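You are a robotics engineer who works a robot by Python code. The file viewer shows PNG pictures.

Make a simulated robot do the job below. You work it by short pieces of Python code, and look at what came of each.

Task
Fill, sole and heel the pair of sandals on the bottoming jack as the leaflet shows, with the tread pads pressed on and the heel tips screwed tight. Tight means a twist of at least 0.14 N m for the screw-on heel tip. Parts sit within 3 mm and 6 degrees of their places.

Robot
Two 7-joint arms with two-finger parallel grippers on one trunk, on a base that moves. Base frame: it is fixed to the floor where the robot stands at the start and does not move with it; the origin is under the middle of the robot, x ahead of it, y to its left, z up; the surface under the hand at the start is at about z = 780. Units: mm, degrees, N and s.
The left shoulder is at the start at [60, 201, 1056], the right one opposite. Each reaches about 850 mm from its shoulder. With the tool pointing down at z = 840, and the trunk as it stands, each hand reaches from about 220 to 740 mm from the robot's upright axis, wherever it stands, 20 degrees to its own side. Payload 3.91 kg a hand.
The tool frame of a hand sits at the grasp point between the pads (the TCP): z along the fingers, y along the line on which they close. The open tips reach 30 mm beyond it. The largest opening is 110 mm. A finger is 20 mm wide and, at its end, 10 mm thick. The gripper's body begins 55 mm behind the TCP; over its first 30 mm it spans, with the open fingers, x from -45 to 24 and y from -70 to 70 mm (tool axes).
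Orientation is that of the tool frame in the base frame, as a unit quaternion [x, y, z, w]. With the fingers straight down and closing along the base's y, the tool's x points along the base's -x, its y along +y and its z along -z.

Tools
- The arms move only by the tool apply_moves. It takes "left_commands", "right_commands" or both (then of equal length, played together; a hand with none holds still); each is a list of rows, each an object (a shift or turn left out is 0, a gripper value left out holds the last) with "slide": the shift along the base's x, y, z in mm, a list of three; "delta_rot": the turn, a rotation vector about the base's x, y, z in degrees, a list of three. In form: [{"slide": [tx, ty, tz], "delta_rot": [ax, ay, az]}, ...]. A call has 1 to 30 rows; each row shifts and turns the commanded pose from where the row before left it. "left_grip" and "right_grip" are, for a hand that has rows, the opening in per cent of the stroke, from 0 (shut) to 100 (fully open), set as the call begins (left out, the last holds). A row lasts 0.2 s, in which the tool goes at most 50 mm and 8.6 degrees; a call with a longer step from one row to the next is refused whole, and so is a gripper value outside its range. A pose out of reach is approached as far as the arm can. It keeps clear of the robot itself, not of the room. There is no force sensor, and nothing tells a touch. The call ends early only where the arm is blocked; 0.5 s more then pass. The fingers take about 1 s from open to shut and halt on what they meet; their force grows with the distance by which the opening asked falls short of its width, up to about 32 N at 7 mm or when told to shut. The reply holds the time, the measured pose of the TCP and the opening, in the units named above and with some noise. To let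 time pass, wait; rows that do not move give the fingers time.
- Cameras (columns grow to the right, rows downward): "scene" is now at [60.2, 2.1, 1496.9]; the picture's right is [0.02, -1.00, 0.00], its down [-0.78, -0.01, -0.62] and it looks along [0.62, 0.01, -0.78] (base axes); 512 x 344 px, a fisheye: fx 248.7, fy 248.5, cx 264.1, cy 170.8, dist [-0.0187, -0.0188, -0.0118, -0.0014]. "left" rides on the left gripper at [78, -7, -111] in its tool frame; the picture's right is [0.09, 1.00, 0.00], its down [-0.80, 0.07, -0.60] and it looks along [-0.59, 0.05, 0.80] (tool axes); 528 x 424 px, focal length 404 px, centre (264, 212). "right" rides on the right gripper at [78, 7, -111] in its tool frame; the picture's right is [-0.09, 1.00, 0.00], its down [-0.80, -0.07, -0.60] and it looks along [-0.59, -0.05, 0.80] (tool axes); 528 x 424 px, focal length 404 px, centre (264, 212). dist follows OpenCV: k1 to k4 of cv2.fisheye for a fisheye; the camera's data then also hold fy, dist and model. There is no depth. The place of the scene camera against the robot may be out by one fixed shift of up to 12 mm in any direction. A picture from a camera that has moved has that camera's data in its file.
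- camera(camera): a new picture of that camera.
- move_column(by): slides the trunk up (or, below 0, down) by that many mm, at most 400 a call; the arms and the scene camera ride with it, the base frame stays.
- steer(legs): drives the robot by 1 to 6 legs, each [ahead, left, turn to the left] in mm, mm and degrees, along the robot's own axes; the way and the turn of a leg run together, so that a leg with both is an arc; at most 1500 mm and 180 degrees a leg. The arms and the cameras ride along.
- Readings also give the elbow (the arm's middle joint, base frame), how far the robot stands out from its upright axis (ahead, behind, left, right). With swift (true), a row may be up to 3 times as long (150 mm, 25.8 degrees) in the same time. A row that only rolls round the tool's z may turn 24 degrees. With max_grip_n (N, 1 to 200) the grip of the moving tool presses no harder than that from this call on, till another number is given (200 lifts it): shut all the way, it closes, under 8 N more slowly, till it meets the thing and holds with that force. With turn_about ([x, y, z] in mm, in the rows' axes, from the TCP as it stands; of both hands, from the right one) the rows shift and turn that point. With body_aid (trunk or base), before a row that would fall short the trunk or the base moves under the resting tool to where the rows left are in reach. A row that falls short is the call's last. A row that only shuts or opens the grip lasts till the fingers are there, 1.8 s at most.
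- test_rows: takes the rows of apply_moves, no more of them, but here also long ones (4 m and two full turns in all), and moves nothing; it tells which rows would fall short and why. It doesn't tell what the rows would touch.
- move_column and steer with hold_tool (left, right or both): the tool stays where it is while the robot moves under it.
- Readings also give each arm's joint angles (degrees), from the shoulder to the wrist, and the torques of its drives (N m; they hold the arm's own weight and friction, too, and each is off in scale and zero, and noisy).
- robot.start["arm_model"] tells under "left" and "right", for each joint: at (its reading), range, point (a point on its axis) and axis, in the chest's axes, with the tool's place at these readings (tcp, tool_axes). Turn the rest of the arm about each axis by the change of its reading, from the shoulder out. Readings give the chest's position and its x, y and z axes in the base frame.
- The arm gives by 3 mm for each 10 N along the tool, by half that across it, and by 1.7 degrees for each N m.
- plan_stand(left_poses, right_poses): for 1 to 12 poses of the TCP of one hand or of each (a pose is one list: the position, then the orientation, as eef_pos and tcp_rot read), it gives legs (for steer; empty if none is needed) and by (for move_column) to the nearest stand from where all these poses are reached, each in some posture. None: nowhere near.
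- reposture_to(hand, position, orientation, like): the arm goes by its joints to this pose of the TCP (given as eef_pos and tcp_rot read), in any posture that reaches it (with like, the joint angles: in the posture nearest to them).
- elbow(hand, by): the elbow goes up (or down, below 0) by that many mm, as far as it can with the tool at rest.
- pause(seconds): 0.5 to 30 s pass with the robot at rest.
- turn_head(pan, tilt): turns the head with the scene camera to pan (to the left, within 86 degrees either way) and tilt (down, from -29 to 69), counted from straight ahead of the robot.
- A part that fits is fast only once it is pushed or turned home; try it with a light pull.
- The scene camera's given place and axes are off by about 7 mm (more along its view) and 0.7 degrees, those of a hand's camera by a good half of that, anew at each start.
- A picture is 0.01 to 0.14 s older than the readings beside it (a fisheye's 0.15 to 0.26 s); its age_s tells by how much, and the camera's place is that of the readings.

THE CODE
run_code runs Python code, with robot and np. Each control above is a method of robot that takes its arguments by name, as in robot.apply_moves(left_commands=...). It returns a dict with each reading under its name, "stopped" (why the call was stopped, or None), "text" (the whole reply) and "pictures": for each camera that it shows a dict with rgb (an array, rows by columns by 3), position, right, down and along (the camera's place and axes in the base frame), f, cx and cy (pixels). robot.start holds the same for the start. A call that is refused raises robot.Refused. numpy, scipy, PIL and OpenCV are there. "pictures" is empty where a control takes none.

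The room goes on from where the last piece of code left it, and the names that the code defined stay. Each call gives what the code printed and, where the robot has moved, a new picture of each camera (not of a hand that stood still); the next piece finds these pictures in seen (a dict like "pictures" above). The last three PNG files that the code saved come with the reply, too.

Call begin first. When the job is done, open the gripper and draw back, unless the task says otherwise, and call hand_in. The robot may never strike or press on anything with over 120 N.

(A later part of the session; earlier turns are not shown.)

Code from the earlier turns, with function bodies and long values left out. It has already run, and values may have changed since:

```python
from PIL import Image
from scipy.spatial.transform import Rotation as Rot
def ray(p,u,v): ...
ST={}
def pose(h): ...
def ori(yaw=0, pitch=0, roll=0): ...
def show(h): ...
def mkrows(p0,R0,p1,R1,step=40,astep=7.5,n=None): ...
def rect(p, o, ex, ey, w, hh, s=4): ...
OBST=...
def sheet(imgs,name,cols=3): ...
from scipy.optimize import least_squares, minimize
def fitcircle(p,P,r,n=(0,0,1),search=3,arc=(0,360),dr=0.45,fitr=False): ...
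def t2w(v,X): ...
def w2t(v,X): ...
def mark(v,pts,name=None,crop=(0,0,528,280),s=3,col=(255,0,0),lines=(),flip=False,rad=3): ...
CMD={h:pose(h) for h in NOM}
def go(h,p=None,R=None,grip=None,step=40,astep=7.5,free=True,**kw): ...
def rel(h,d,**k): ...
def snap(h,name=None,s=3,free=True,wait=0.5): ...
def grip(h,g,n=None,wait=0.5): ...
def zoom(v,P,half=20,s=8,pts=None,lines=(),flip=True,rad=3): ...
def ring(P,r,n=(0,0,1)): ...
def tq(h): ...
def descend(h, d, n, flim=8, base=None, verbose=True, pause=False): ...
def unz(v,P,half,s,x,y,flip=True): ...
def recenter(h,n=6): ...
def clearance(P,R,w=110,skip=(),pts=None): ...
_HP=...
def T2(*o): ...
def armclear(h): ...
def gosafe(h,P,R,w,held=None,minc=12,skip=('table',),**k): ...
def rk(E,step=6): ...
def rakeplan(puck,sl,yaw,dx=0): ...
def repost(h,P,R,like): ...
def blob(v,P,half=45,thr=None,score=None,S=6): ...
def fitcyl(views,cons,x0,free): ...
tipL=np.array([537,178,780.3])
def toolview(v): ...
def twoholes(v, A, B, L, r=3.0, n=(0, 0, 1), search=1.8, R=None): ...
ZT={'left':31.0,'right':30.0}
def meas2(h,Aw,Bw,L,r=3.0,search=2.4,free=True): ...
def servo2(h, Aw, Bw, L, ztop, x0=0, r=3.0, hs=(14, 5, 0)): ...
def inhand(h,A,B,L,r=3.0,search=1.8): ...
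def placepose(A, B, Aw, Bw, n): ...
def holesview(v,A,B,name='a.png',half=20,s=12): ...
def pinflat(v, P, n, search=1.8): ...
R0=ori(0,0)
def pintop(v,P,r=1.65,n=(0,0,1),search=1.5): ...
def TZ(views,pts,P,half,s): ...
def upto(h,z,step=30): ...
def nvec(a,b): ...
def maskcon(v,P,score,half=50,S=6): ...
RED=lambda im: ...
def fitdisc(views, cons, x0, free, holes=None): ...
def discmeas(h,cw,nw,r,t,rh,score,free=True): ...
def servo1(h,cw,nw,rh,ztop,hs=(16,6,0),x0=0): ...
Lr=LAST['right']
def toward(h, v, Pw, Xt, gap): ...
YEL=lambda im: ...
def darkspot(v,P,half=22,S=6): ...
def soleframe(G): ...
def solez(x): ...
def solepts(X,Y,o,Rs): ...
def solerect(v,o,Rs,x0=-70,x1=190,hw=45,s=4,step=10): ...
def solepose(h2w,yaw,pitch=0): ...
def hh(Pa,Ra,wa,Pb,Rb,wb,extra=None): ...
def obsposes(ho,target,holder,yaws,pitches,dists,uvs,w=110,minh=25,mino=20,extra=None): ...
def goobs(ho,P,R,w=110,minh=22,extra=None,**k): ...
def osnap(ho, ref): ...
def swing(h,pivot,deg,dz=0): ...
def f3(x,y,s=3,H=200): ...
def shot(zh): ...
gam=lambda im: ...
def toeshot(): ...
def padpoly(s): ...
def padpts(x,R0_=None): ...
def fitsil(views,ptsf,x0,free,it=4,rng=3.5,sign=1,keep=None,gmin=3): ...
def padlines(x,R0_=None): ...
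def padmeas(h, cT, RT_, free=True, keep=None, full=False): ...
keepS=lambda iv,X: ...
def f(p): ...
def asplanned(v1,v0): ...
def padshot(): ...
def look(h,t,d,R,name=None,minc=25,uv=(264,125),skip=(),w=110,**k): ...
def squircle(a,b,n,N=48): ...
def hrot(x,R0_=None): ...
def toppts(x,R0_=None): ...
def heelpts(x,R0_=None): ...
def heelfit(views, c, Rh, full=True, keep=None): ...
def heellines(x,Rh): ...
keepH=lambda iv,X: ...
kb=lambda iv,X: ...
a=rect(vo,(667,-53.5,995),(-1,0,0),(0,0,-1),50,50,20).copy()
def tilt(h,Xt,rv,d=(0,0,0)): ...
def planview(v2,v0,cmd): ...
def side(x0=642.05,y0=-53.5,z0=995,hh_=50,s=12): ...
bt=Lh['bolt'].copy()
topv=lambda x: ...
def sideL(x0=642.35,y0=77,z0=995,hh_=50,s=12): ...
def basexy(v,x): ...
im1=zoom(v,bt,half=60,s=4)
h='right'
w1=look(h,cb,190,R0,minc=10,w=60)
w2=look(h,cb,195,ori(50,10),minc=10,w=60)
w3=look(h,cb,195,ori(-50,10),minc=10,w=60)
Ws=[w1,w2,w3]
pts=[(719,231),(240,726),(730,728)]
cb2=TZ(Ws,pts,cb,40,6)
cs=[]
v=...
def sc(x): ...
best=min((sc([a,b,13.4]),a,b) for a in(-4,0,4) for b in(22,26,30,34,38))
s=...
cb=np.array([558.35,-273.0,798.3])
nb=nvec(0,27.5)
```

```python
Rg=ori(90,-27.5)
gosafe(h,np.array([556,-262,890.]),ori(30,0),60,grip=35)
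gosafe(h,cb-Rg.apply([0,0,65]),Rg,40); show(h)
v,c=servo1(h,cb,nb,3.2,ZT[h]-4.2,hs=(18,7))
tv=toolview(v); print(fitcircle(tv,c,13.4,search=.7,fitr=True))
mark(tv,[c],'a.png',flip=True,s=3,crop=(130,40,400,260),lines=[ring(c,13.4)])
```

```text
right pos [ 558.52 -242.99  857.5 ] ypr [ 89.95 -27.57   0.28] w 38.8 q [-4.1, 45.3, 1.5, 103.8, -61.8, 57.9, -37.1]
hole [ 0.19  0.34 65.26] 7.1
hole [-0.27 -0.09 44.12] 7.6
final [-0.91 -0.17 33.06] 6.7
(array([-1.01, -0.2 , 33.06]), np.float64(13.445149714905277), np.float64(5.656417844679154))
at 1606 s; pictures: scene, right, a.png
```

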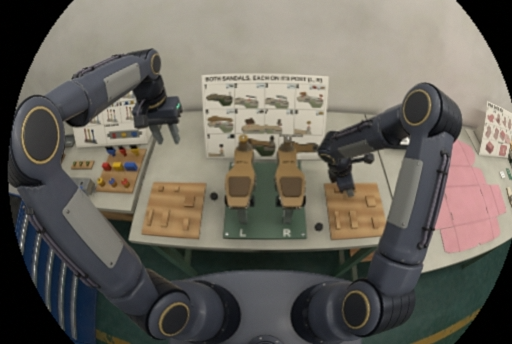

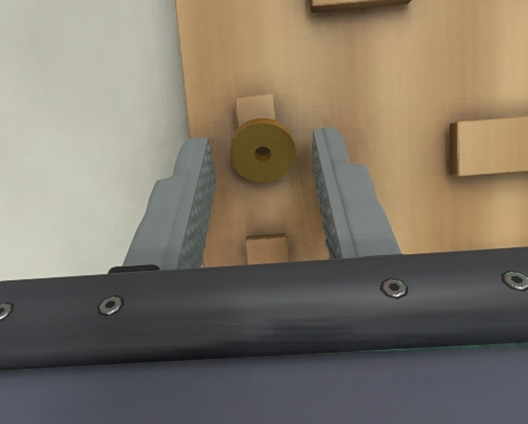

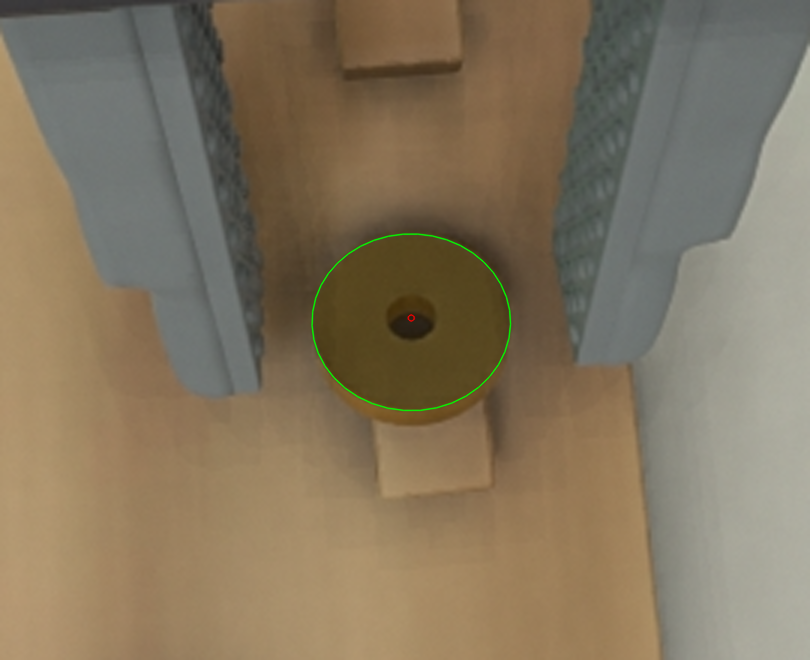

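```python
zax=CMD[h][1].apply([0,0,1]); t0=tq(h)
rel(h,zax*4,step=4)
print(descend(h,zax*1.05,3,flim=3.5,base=t0))
v,c,_,s_=discmeas(h,t2w(v,c),nb,0,0,3.2,None); print(c)
print(grip(h,0,n=7,wait=1)); print(grip(h,0,n=12,wait=.5))
rel(h,-zax*6+[0,0,10],step=6)
go(h,np.array([556,-270,900.]),ori(30,0)); upto(h,1030)
bt=Lr['bolt'].copy()
cin=np.array([c[0],-0.3,c[2]]); cu=cin+[0,0,5]; Pp=bt-R0.apply(cu)
gosafe(h,Pp+[22,0,38],R0,27)
go(h,Pp+[22,0,3],R0,step=12)
v0=snap(h); r=fitcircle(v0,bt,2.1,search=2.4,dr=.3); print(r,v0['res'])
tv=toolview(v0); c=fitcircle(tv,cin,3.2,search=1.8)[0]; print(c, fitcircle(tv,c,13.4,search=1.2,fitr=True)); cin=c.copy(); cu=cin+[0,0,5]
sheet([zoom(v0,bt,half=20,s=12,lines=[ring(r[0],2.1)]),zoom(v0,t2w(v0,cin),half=48,s=5,lines=[ring(t2w(v0,cin),13.4),ring(t2w(v0,cu),13.4)])],'a.png',2)
```

```text
[ 558.1  -260.38  822.36] res [-0.68 -0.82  1.04] F [-0.4  0.8  1.7]
[ 558.1  -260.87  821.43] res [ 0.38 -0.64  0.77] F [-0.6  0.4  1.2]
[ 558.1  -261.35  820.5 ] res [-0.03 -0.11  1.2 ] F [-0.3  0.6  1.6]
True
[-0.51  0.02 25.38]
26.4
26.4
(array([642.9 , -53.51, 956.9 ]), 2.1, np.float64(8.85813244818813)) [ 0.21  0.34  1.92  0.03 -0.22  0.08]
[-0.26 -0.31 25.38] (array([-0.3 , -0.28, 25.38]), np.float64(13.377765169406135), np.float64(9.36133682288018))
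at 1621 s; pictures: scene, right, a.png
```

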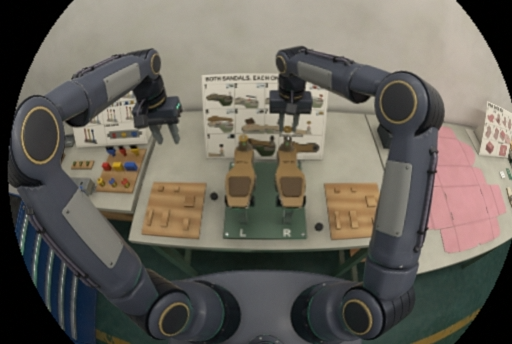

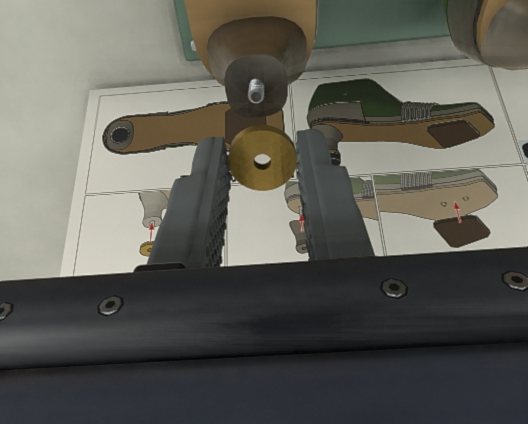

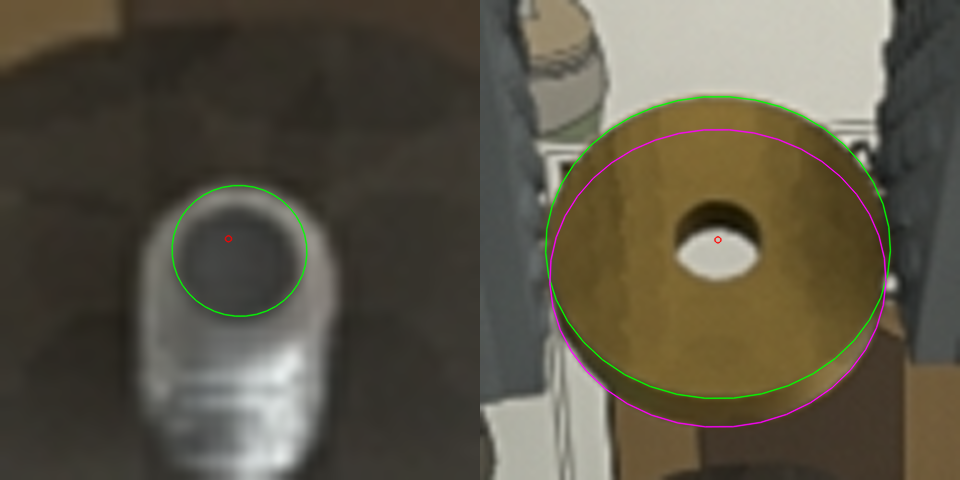

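```python
import inspect
print(CMD[h], pose(h))
print(r,cin,cu,bt)
```

```text
(array([664.79, -52.9 , 990.28]), Rotation.from_matrix(array([[-1., -0.,  0.],
                            [-0.,  1.,  0.],
                            [-0.,  0., -1.]]))) (array([664.89, -52.67, 991.8 ]), Rotation.from_matrix(array([[-1., -0.,  0.],
                            [-0.,  1., -0.],
                            [-0., -0., -1.]])))
(array([642.9 , -53.51, 956.9 ]), 2.1, np.float64(8.85813244818813)) [-0.26 -0.31 25.38] [-0.26 -0.31 30.38] [643.3 -53.2 956.9]
at 1621 s; pictures: none, as the robot has not moved
```

```python
I=Rot.identity()
xH=np.array([*r[0][:2],946.4,0.5,0,0]); b0=basexy(v0,xH); print(b0)
P1=toward(h,v0,r[0],cu,0); print(P1)
go(h,P1+[0,0,3]); go(h,P1+[0,0,2.2]); v1=snap(h,'/tmp/a.png')
b1=basexy(planview(v1,v0,(P1+[0,0,2.2],R0)),b0[0]); print(b1, b1[0][:2]-b0[0][:2])
```

```text
(array([642.59, -53.43, 946.4 ,   0.5 ,   0.  ,   0.  ]), 0.14, 37)
[642.42 -53.34 986.5 ]
(array([642.27, -53.28, 946.4 ,   0.5 ,   0.  ,   0.  ]), 0.11, 27) [-0.32  0.15]
at 1623 s; pictures: scene, right, a.png
```

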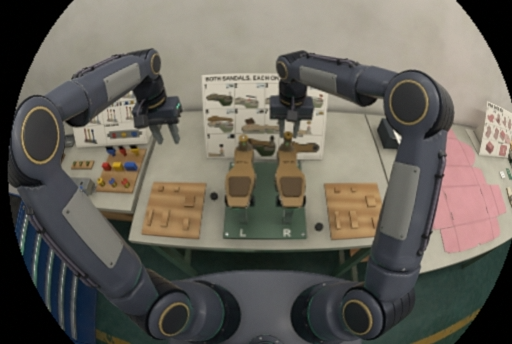

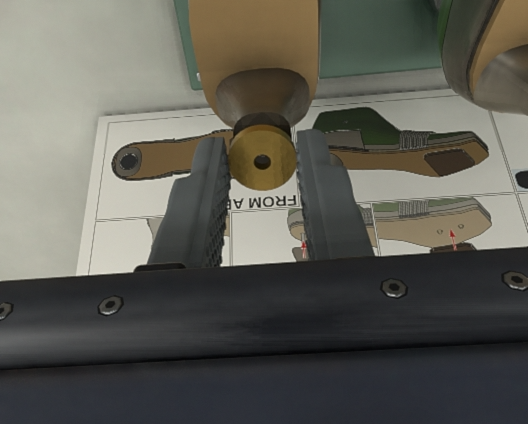

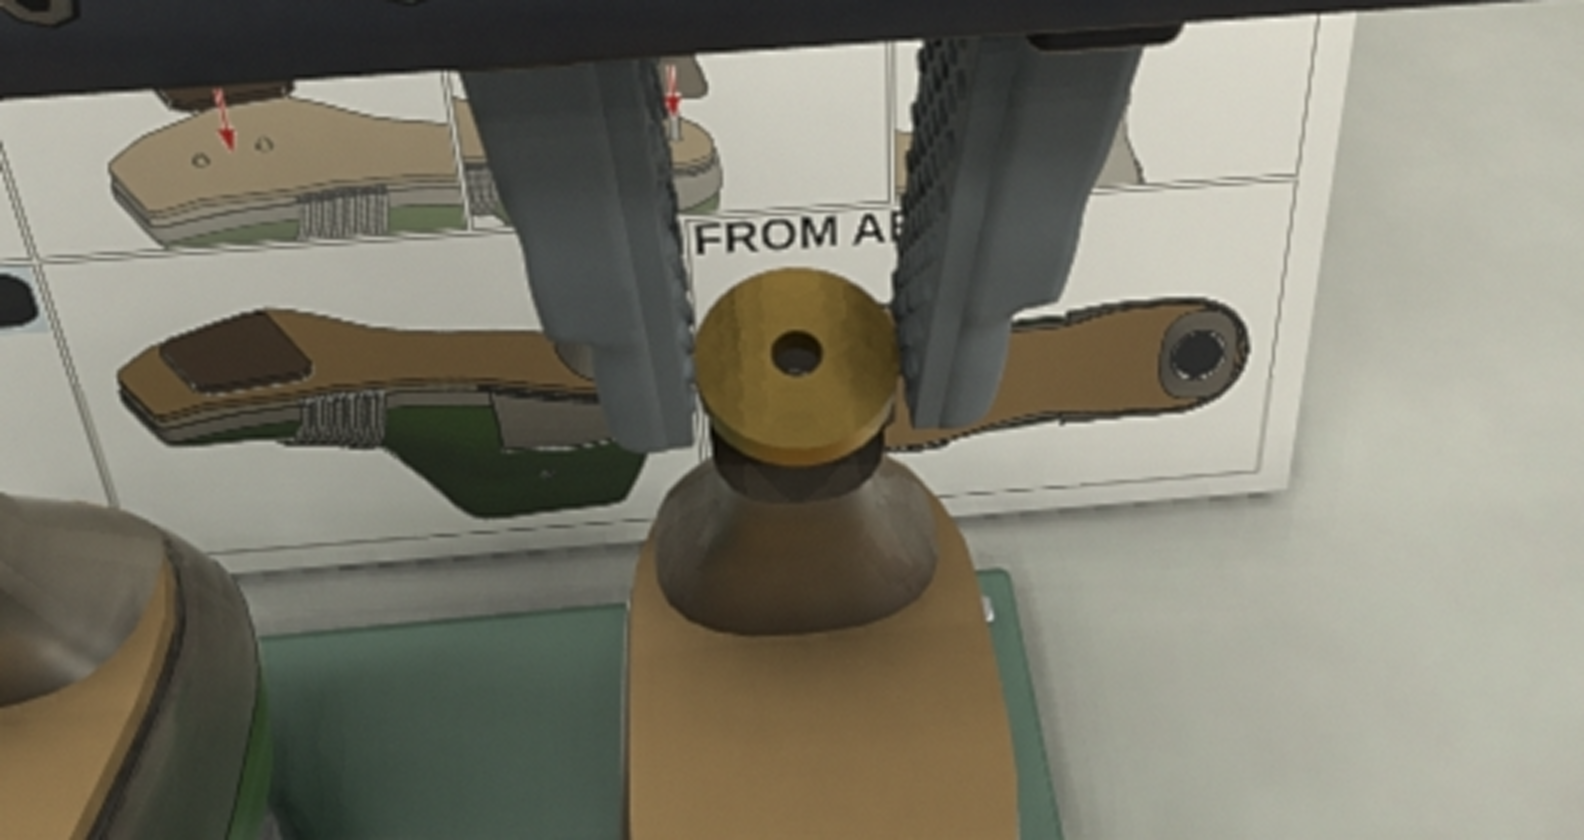

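```python
rel(h,[-0.5,0.15,-0.7]); v1=snap(h)
b1=basexy(planview(v1,v0,(P1+[0,0,1.5],R0)),b0[0]); print(b1, b1[0][:2]-b0[0][:2])
```

```text
(array([643.22, -53.65, 946.4 ,   0.5 ,   0.  ,   0.  ]), 0.1, 27) [ 0.63 -0.22]
at 1624 s; pictures: scene
```

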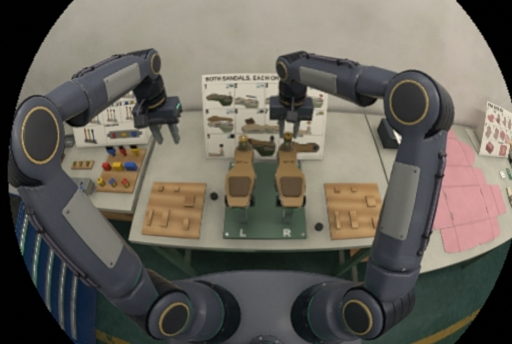

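```python
rel(h,[0.1,-0.1,0]); ok=descend(h,[0,0,-1],16,flim=3.5); print(ok, CMD[h][0]-P1); v2=snap(h,'/tmp/a.png',free=False)
```

```text
[642.02 -53.29 987.  ] res [ 0.76 -1.18  1.2 ] F [-0.5 -0.3  0.6]
[642.02 -53.29 986.  ] res [0.41 0.14 1.  ] F [-0.5 -0.2  0.4]
[642.02 -53.29 985.  ] res [ 1.22 -0.82  0.9 ] F [-0.6 -0.3  0.6]
[642.02 -53.29 984.  ] res [ 0.41  0.14 -0.4 ] F [-0.6 -0.2  1. ]
[642.02 -53.29 983.  ] res [1.26 0.13 0.3 ] F [-0.5 -0.3  0.7]
[642.02 -53.29 982.  ] res [ 0.94 -0.71  0.1 ] F [-0.5 -0.3  0.7]
[642.02 -53.29 981.  ] res [0.36 0.58 0.5 ] F [ 0.1 -0.   0.1]
[642.02 -53.29 980.  ] res [ 0.54 -0.35  0.4 ] F [-0.7 -0.1  1.2]
[642.02 -53.29 979.  ] res [ 0.25  0.3  -0.  ] F [-0.5 -0.4  0.7]
[642.02 -53.29 978.  ] res [ 0.3  -0.14 -0.4 ] F [-0.5 -0.2  0.9]
[642.02 -53.29 977.  ] res [ 0.3   0.71 -0.4 ] F [-0.6 -0.4  0.4]
[642.02 -53.29 976.  ] res [ 0.51 -0.44  1.  ] F [-0.3 -0.1  1.6]
[642.02 -53.29 975.  ] res [ 0.51 -0.44  1.9 ] F [-0.4 -0.4  1.6]
[642.02 -53.29 974.  ] res [ 0.45 -0.31  2.8 ] F [-0.7 -0.   5.1]
False [ -0.4    0.05 -12.5 ]
at 1632 s; pictures: scene, right, a.png
```

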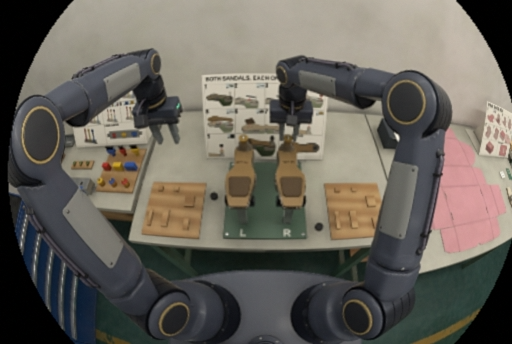

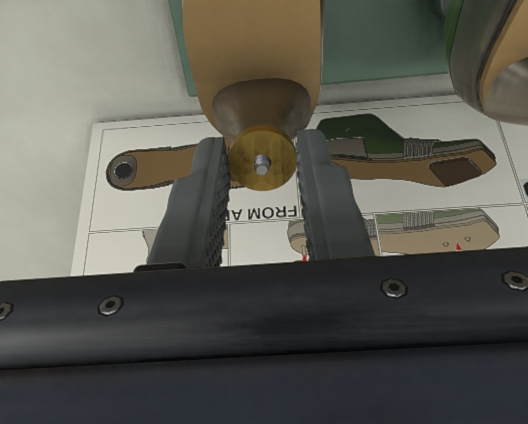

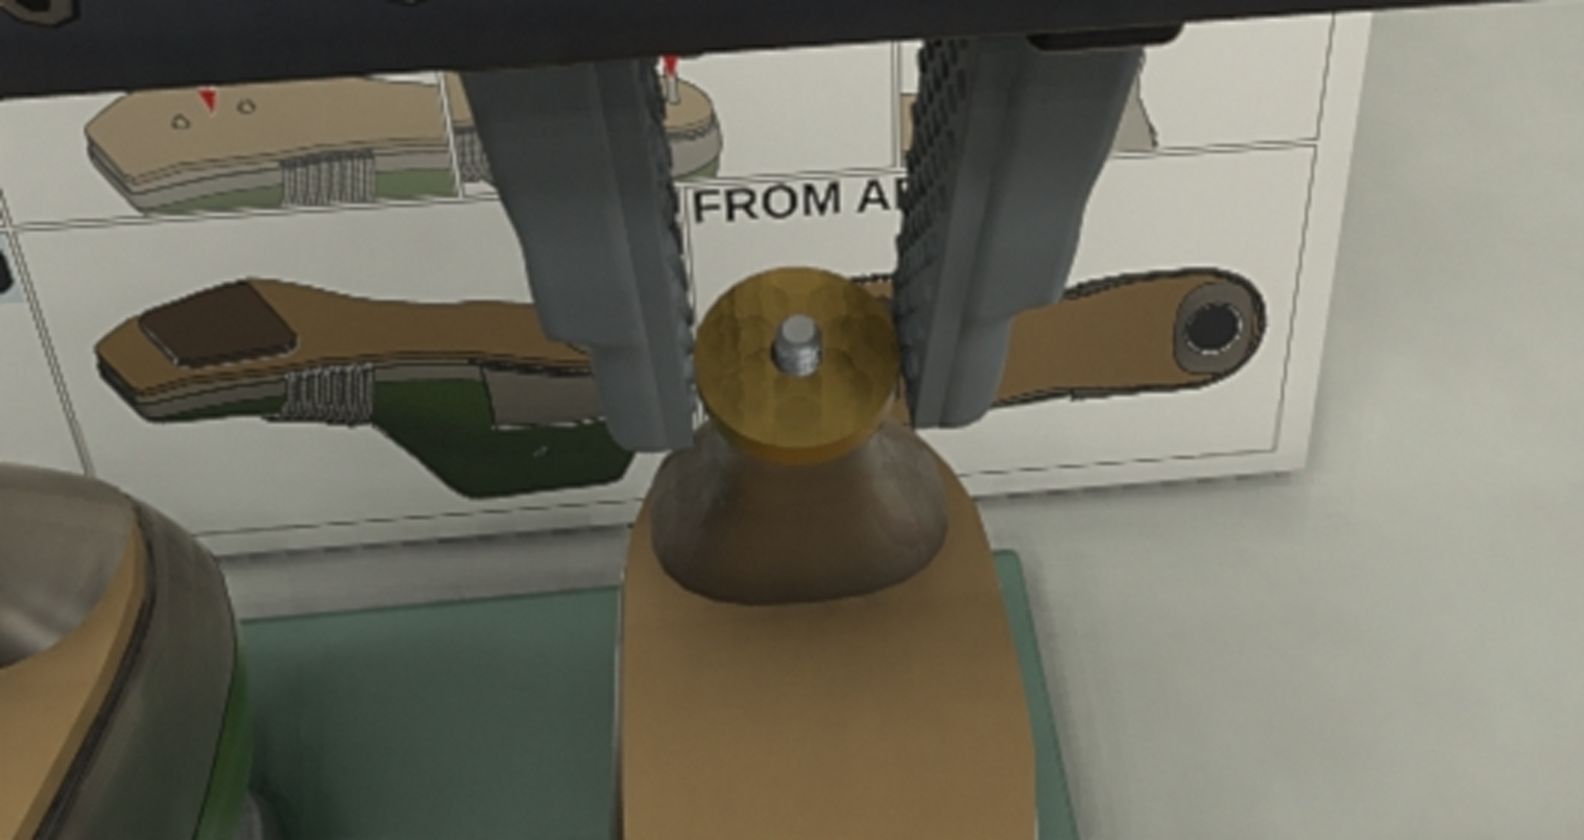

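```python
PwR=CMD[h][0].copy()
rel(h,[0,0,1.3],free=False); print(grip(h,34,n=200)); v3=snap(h,free=False); rel(h,[0,0,14]); v4=snap(h,'/tmp/a.png')
print(robot.start['arm_model']['right'].keys() if isinstance(robot.start['arm_model']['right'],dict) else type(robot.start['arm_model']['right']))
print(robot.start['arm_model']['right'])
print(ST['right_joint angles'],ST['left_joint angles'])
print(OBST)
```

```text
37.5
dict_keys(['at', 'range', 'point', 'axis', 'slides', 'tcp', 'tool_axes'])
{'at': [-38.87, 15.16, -3.03, 92.85, -15.43, 84.25, 39.08], 'range': [[-129.0, 129.0], [-84.0, 118.0], [-147.0, 147.0], [2.0, 152.0], [-164.0, 164.0], [-115.0, 115.0], [-172.0, 172.0]], 'point': [[58.9, -146.6, -150.9], [58.7, -201.8, 0.2], [79.2, -219.8, 97.9], [127.1, -261.7, 325.8], [204.3, -199.1, 315.9], [368.2, -66.0, 295.0], [368.3, -66.0, 225.0]], 'axis': [[0.0012, 0.3433, -0.9393], [-0.628, 0.7312, 0.2665], [0.2024, -0.1771, 0.9632], [-0.5873, 0.765, 0.2641], [0.7726, 0.6272, -0.0987], [-0.6303, 0.7763, -0.0006], [0.0016, 0.0005, -1.0]], 'slides': [False, False, False, False, False, False, False], 'tcp': [368.5, -65.9, 90.0], 'tool_axes': [[-1.0, 0.0001, -0.0016], [0.0001, 1.0, 0.0005], [0.0016, 0.0005, -1.0]]}
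[-17.0, 45.6, 5.6, 73.9, -24.3, 69.8, 31.6] [-21.9, 19.9, -24.5, 91.2, -12.3, 70.7, 2.7]
{'cradleL': (435, 457, 37, 116, 770, 943), 'cradleR': (435, 457, -92, -13, 770, 943), 'table': (367, 1000, -1500, 1500, 0, 782), 'brushes': (480, 715, 472, 800, 770, 870), 'box': (725, 865, -590, -462, 770, 866), 'wall': (978, 1200, -2000, 2000, 0, 2000), 'table2': (470, 1000, 462, 1500, 0, 818), 'lastL': (410, 525, 36, 118, 800, 965), 'boltL': (622, 662, 52, 102, 880, 959), 'boardR': (388, 584, -400, -192, 0, 807), 'boardL': (388, 584, 215, 425, 0, 807), 'jack': (385, 680, -118, 142, 0, 795), 'lastR': (410, 525, -96, -14, 800, 965), 'boltR': (622, 662, -79, -29, 880, 959), 'waL': (525, 560, 44, 110, 800, 953), 'wbL': (560, 605, 44, 110, 800, 939), 'wcL': (605, 670, 44, 110, 800, 920), 'waR': (525, 560, -88, -22, 800, 953), 'wbR': (560, 605, -88, -22, 800, 939), 'wcR': (605, 670, -88, -22, 800, 920)}
at 1635 s; pictures: scene, right, a.png
```

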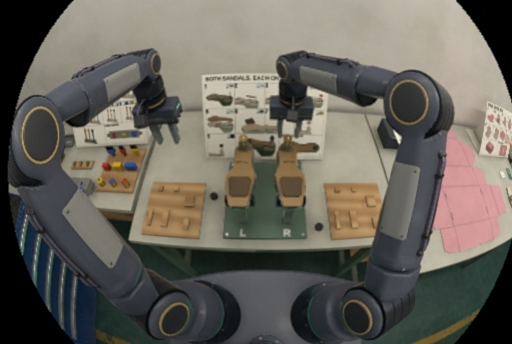

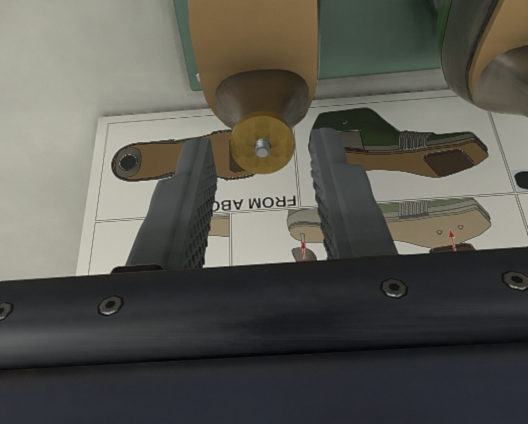

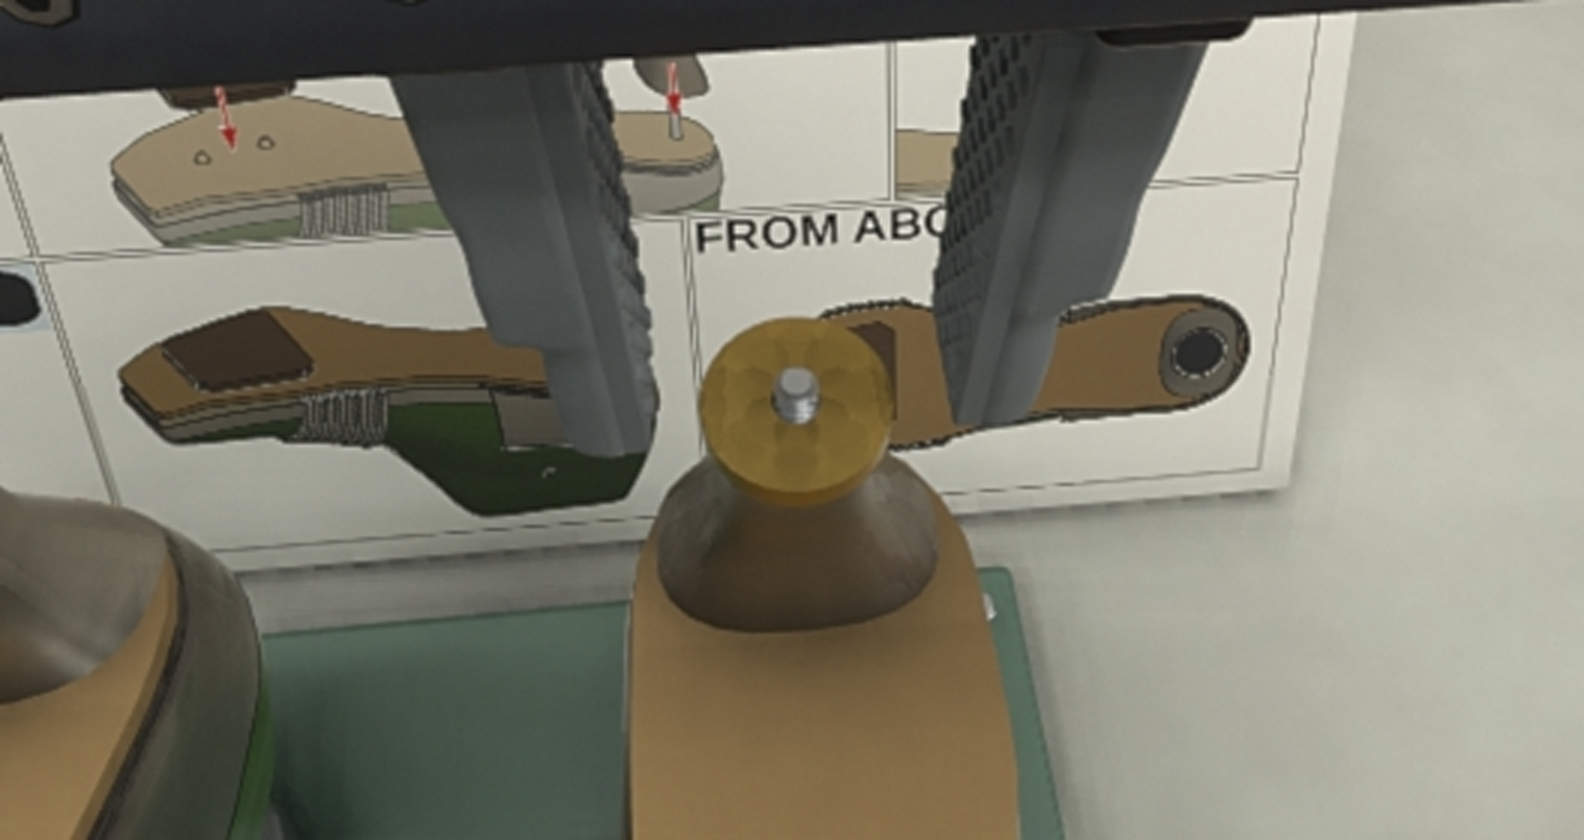

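```python
print(tipL)
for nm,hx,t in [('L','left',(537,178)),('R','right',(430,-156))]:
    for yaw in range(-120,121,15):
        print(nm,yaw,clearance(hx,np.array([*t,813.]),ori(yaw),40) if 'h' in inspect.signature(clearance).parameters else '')
```

```text
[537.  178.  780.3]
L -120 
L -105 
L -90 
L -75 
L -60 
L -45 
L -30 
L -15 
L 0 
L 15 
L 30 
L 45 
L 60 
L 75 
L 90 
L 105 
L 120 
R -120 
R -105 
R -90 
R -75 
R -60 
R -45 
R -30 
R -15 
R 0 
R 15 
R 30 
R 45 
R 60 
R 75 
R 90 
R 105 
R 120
at 1635 s; pictures: none, as the robot has not moved
```

```python
for nm,hx,t in [('L','left',(537,178)),('R','right',(430,-156))]:
    for yaw in range(-120,121,15):
        print(nm,yaw,clearance(np.array([*t,813.]),ori(yaw),40,skip=('table',)),clearance(np.array([*t,813.]),ori(yaw),40,skip=('table','jack','boardL','boardR')))
```

```text
L -120 (9.9, 'boardL') (12.2, 'lastL')
L -105 (15.2, 'lastL') (15.2, 'lastL')
L -90 (14.0, 'lastL') (14.0, 'lastL')
L -75 (13.4, 'lastL') (13.4, 'lastL')
L -60 (9.9, 'boardL') (10.3, 'lastL')
L -45 (2.7, 'lastL') (2.7, 'lastL')
L -30 (3.2, 'lastL') (3.2, 'lastL')
L -15 (4.0, 'boardL') (5.9, 'lastL')
L 0 (4.0, 'lastL') (4.0, 'lastL')
L 15 (2.3, 'lastL') (2.3, 'lastL')
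L 30 (0.0, 'cradleL') (0.0, 'cradleL')
L 45 (0.0, 'cradleL') (0.0, 'cradleL')
L 60 (0.0, 'lastL') (0.0, 'lastL')
L 75 (0.0, 'lastL') (0.0, 'lastL')
L 90 (0.0, 'lastL') (0.0, 'lastL')
L 105 (0.0, 'waL') (0.0, 'waL')
L 120 (0.0, 'waL') (0.0, 'waL')
R -120 (0.0, 'cradleR') (0.0, 'cradleR')
R -105 (0.0, 'cradleR') (0.0, 'cradleR')
R -90 (0.0, 'cradleR') (0.0, 'cradleR')
R -75 (0.0, 'lastR') (0.0, 'lastR')
R -60 (0.0, 'lastR') (0.0, 'lastR')
R -45 (2.7, 'lastR') (2.7, 'lastR')
R -30 (0.0, 'lastR') (0.0, 'lastR')
R -15 (0.0, 'lastR') (0.0, 'lastR')
R 0 (4.0, 'lastR') (4.0, 'lastR')
R 15 (0.0, 'lastR') (0.0, 'lastR')
R 30 (0.0, 'lastR') (0.0, 'lastR')
R 45 (3.3, 'lastR') (3.3, 'lastR')
R 60 (9.0, 'boardR') (11.7, 'lastR')
R 75 (11.2, 'lastR') (11.2, 'lastR')
R 90 (14.0, 'lastR') (14.0, 'lastR')
R 105 (11.2, 'lastR') (11.2, 'lastR')
R 120 (9.0, 'boardR') (10.3, 'lastR')
at 1635 s; pictures: none, as the robot has not moved
```

```python
for z0,z1 in [(-85,-55),(-115,-85),(-135,-115),(-160,-135),(-230,-160)]:
    m=(_HP[:,2]>=z0)&(_HP[:,2]<=z1); 
    if m.any(): print(z0,z1,_HP[m].min(0),_HP[m].max(0))
rel(h,[0,0,50]); 
gosafe(h,np.array([600,-110,1060.]),R0,38)
v=snap(h,'/tmp/a.png')
```

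```text
-85 -55 [-46.  -56.  -83.4] [ 25.  56. -58.]
-115 -85 [ -46.    -56.   -114.17] [ 94.82  56.   -86.5 ]
-135 -115 [ -35.    -35.   -134.82] [ 106.95   35.   -115.52]
-160 -135 [ -35.    -35.   -158.83] [  93.73   35.   -136.48]
-230 -160 [ -46.    -46.   -223.57] [  46.   46. -170.]
at 1638 s; pictures: scene, right, a.png
```

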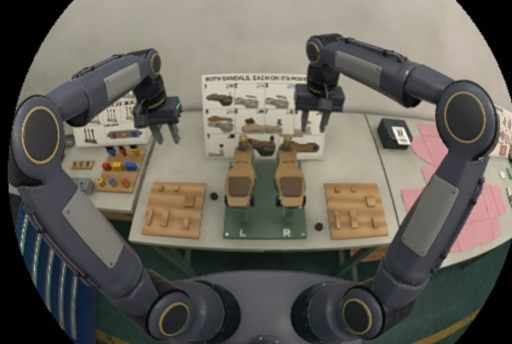

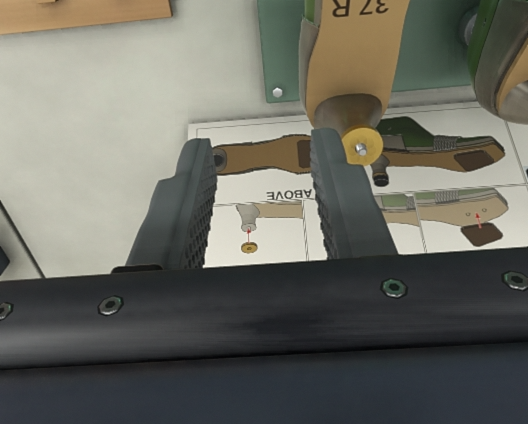

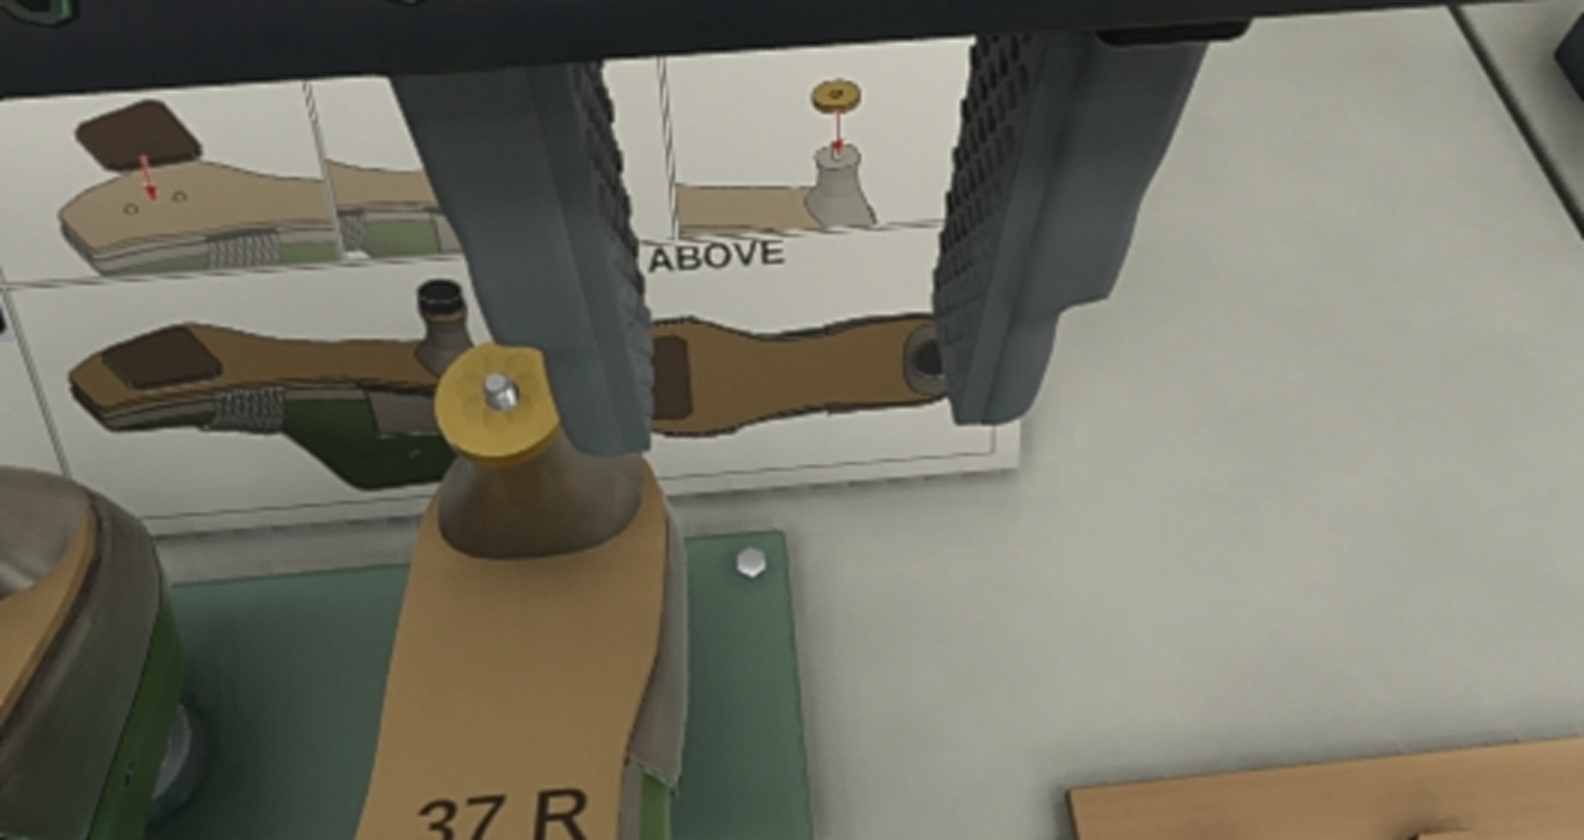

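```python
v=look('left',(718,170,830),270,R0,w=110,grip=100,minc=20)
print(CMD['left'][0])
n_=np.array([0.573,0,1]); n_/=np.linalg.norm(n_)
a=rect(v,np.array([689,226,780.])+n_*125,(0,-1,0),-n_,170,125,7)
from PIL import Image
Image.fromarray(a).save('/tmp/a.png')
```

```text
Traceback (most recent call last):
  File "code240", line 1, in <module>
    v=look('left',(718,170,830),270,R0,w=110,grip=100,minc=20)
  File "code201", line 3, in look
    if c[0]<minc: raise RuntimeError('clearance %s at %s'%(c,P))
                  ^^^^^^^^^^^^^^^^^^^^^^^^^^^^^^^^^^^^^^^^^^^^^^
RuntimeError: clearance (11.9, 'boltL') at [685.37 167.35 965.63]
at 1638 s; pictures: none, as the robot has not moved
```

```python
v=look('left',(718,170,830),320,R0,w=110,grip=100,minc=20,uv=(264,105))
print(CMD['left'][0])
n_=np.array([0.573,0,1]); n_/=np.linalg.norm(n_)
a=rect(v,np.array([689,226,780.])+n_*125,(0,-1,0),-n_,170,125,7)
from PIL import Image
Image.fromarray(a).save('/tmp/a.png')
```

```text
[ 678.45  166.72 1017.01]
at 1639 s; pictures: scene, left, a.png
```

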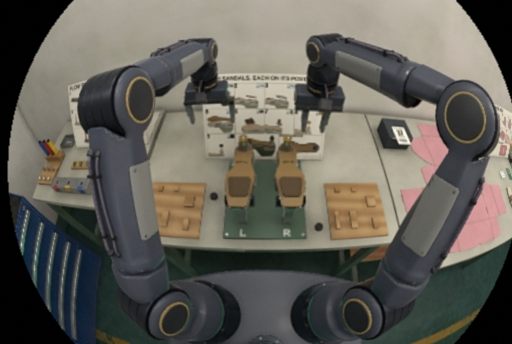

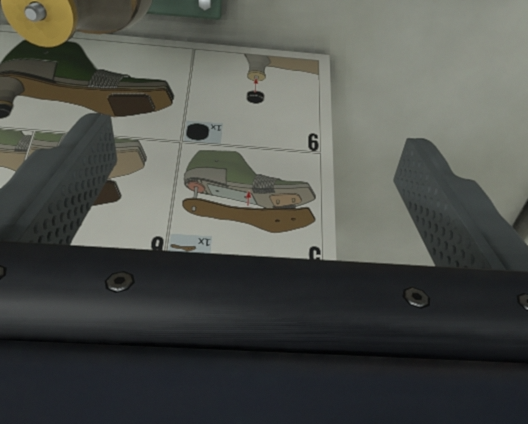

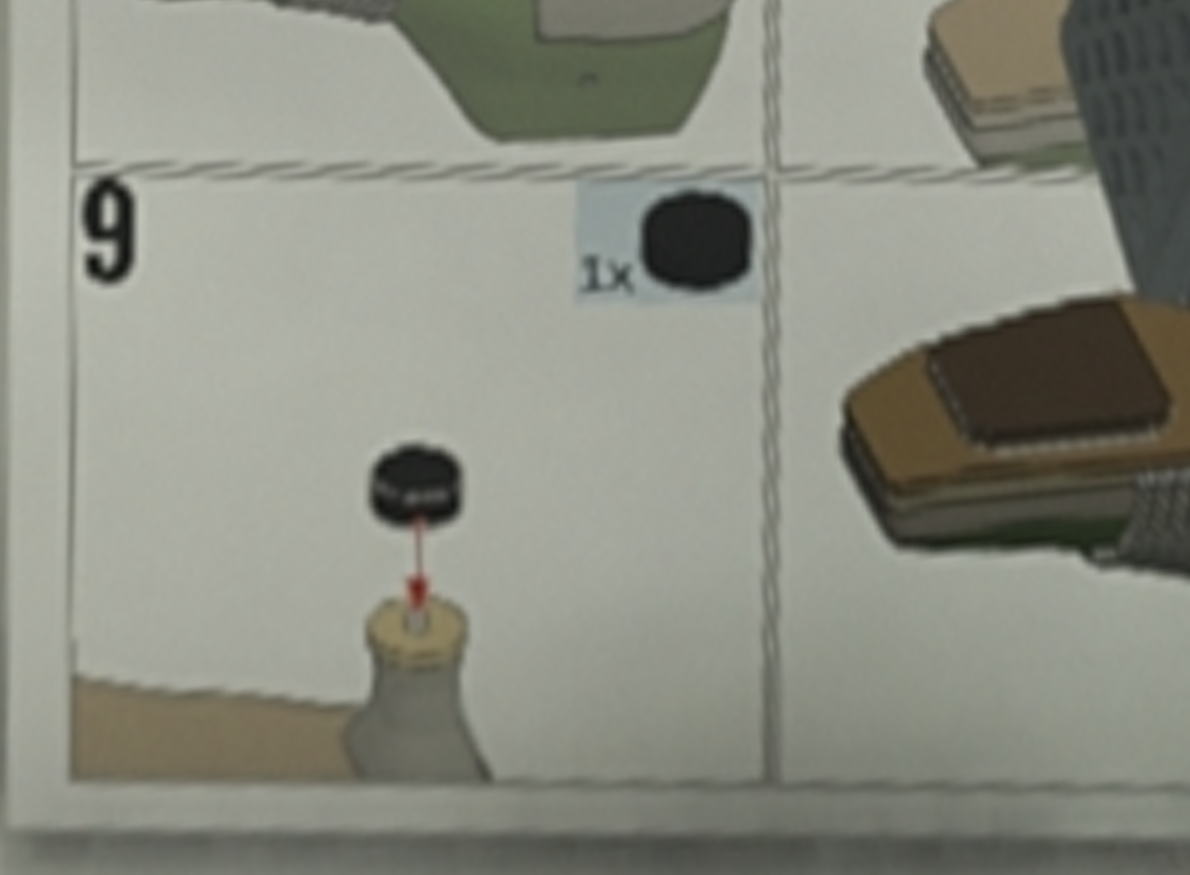

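```python
h='left'; ho='right'
gosafe(h,np.array([600,200,1030.]),R0,110,grip=36)
Rg=ori(-90)
gosafe(h,np.array([537,200,1010.]),Rg,42)
gosafe(h,np.array([537,195,880.]),Rg,42); va=snap(h,'/tmp/a.png')
print(ST['left_joint angles'])
```

```text
[-10.1, 35.6, -8.3, 109.1, -24.3, 39.4, -67.5]
at 1646 s; pictures: scene, left, a.png
```

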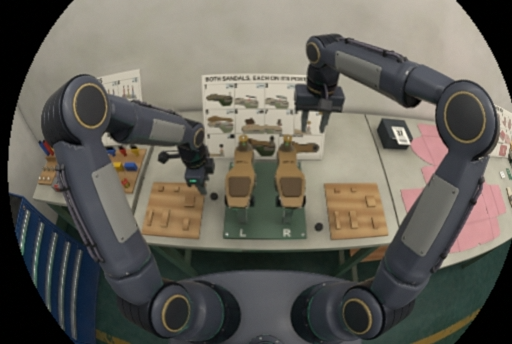

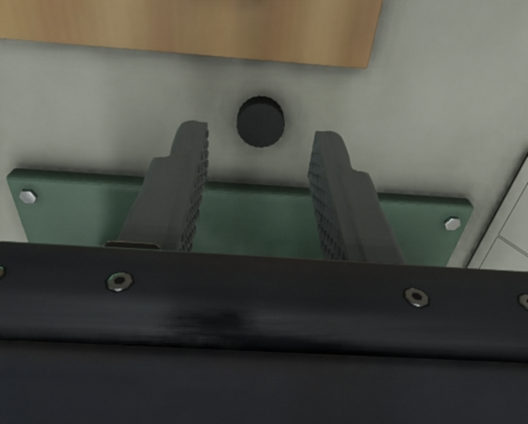

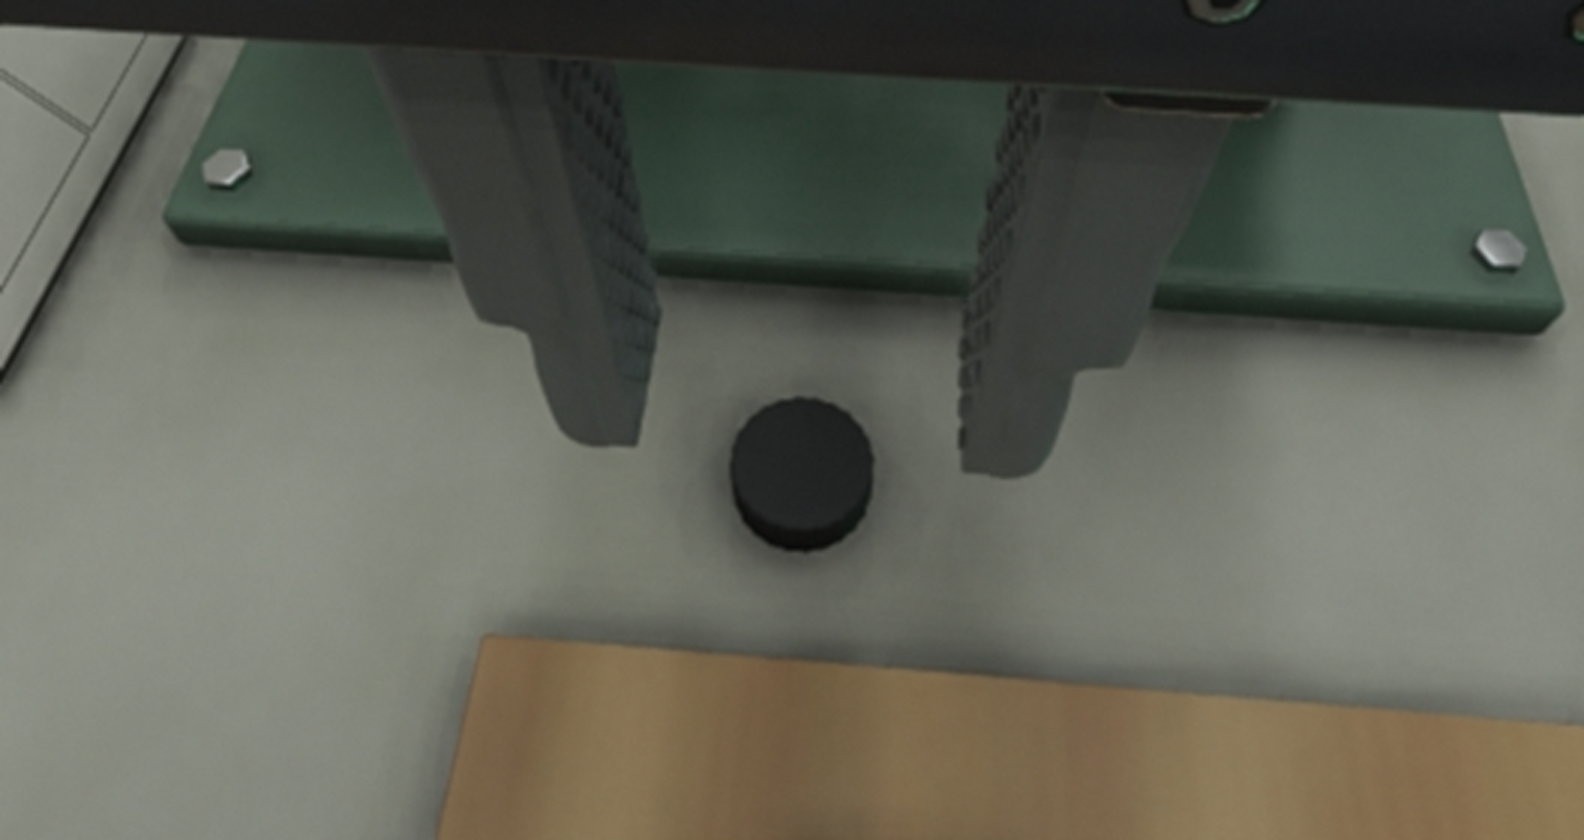

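```python
def tipfit(v,P,thr=65,free=[0,1,3],r=13,hgt=10):
    c=blob(v,np.array(P)+[0,0,5],half=50,thr=thr); return fitcyl([v],[c],[*P,r,hgt],free)
x,e=tipfit(va,tipL); print(x,e); print(tipfit(va,tipL,free=[0,1,3,4]))
recenter(h)
Pt=toward(h,va,x[:3],np.array([0,0,ZT[h]+1.5]),0); print(Pt)
print(gosafe(h,Pt+[0,0,22],Rg,42,minc=10)); vb=snap(h,'/tmp/a.png'); x2,e=tipfit(vb,x[:3]); print(x2,e,w2t(vb,x2[:3]))
```

```text
[537.58 177.5  780.3   12.98  10.  ] 0.10750934363357707
(array([537.58, 177.51, 780.3 ,  12.97,  10.05]), np.float64(0.10736267246488047))
[538.32 177.89 812.66]
((13.9, 'lastL'), (99, ''))
[534.06 179.04 780.3   15.6   10.  ] 2.810529023103206 [ 1.22 -3.49 54.38]
at 1647 s; pictures: scene, left, a.png
```

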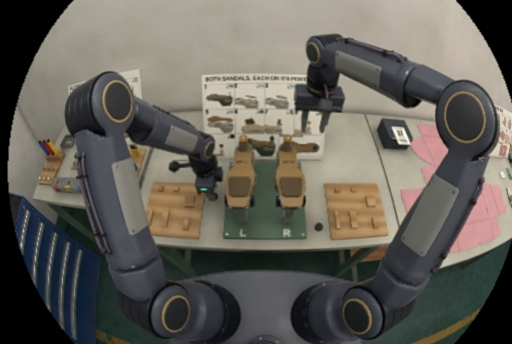

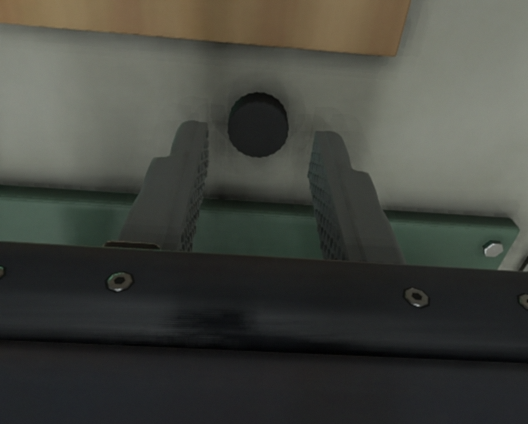

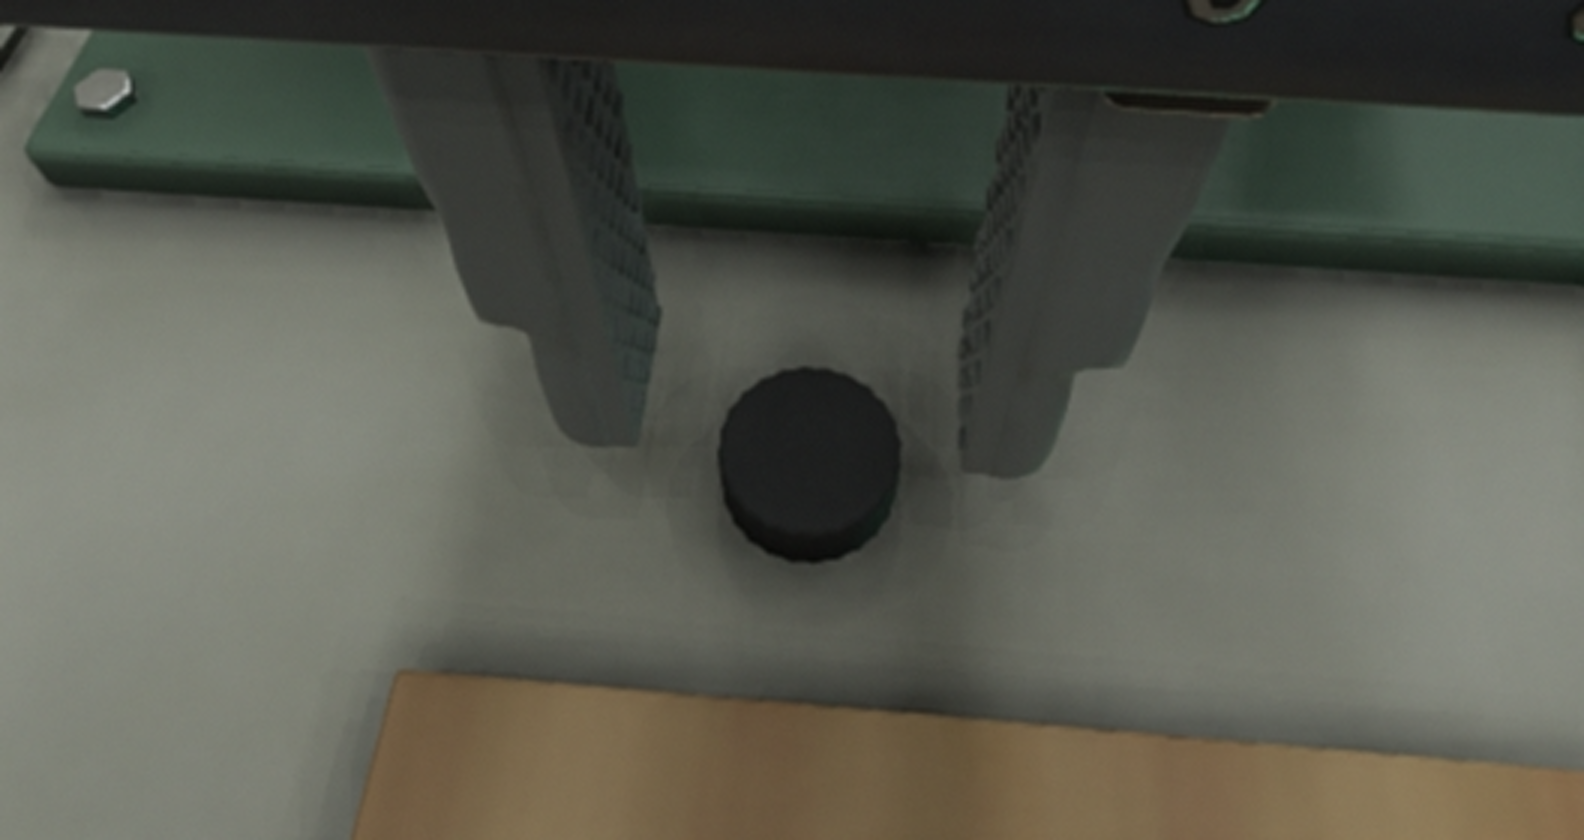

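```python
x2,e=tipfit(vb,x[:3],thr=50); print(x2,e,w2t(vb,x2[:3])); print(tipfit(va,x[:3],thr=50))
Pt=toward(h,vb,x2[:3],np.array([0,0,ZT[h]+1.5]),0); print(Pt)
gosafe(h,Pt+[0,0,4],Rg,42,minc=10,step=6); vc=snap(h,'/tmp/a.png'); x3,e=tipfit(vc,x[:3],thr=48); print(x3,e,w2t(vc,x3[:3]), vc['tool'][1].as_matrix().round(4))
```

```text
[536.74 178.86 780.3   12.81  10.  ] 0.1875520597078499 [ 1.03 -0.82 54.37]
(array([537.05, 178.05, 780.3 ,  12.67,  10.  ]), np.float64(0.09265949148042167))
[537.51 178.92 812.79]
[534.46 178.5  780.3   14.88  10.  ] 4.387609085069215 [-0.29 -2.93 36.84] [[-0.  1. -0.]
 [ 1.  0. -0.]
 [-0. -0. -1.]]
at 1648 s; pictures: scene, left, a.png
```

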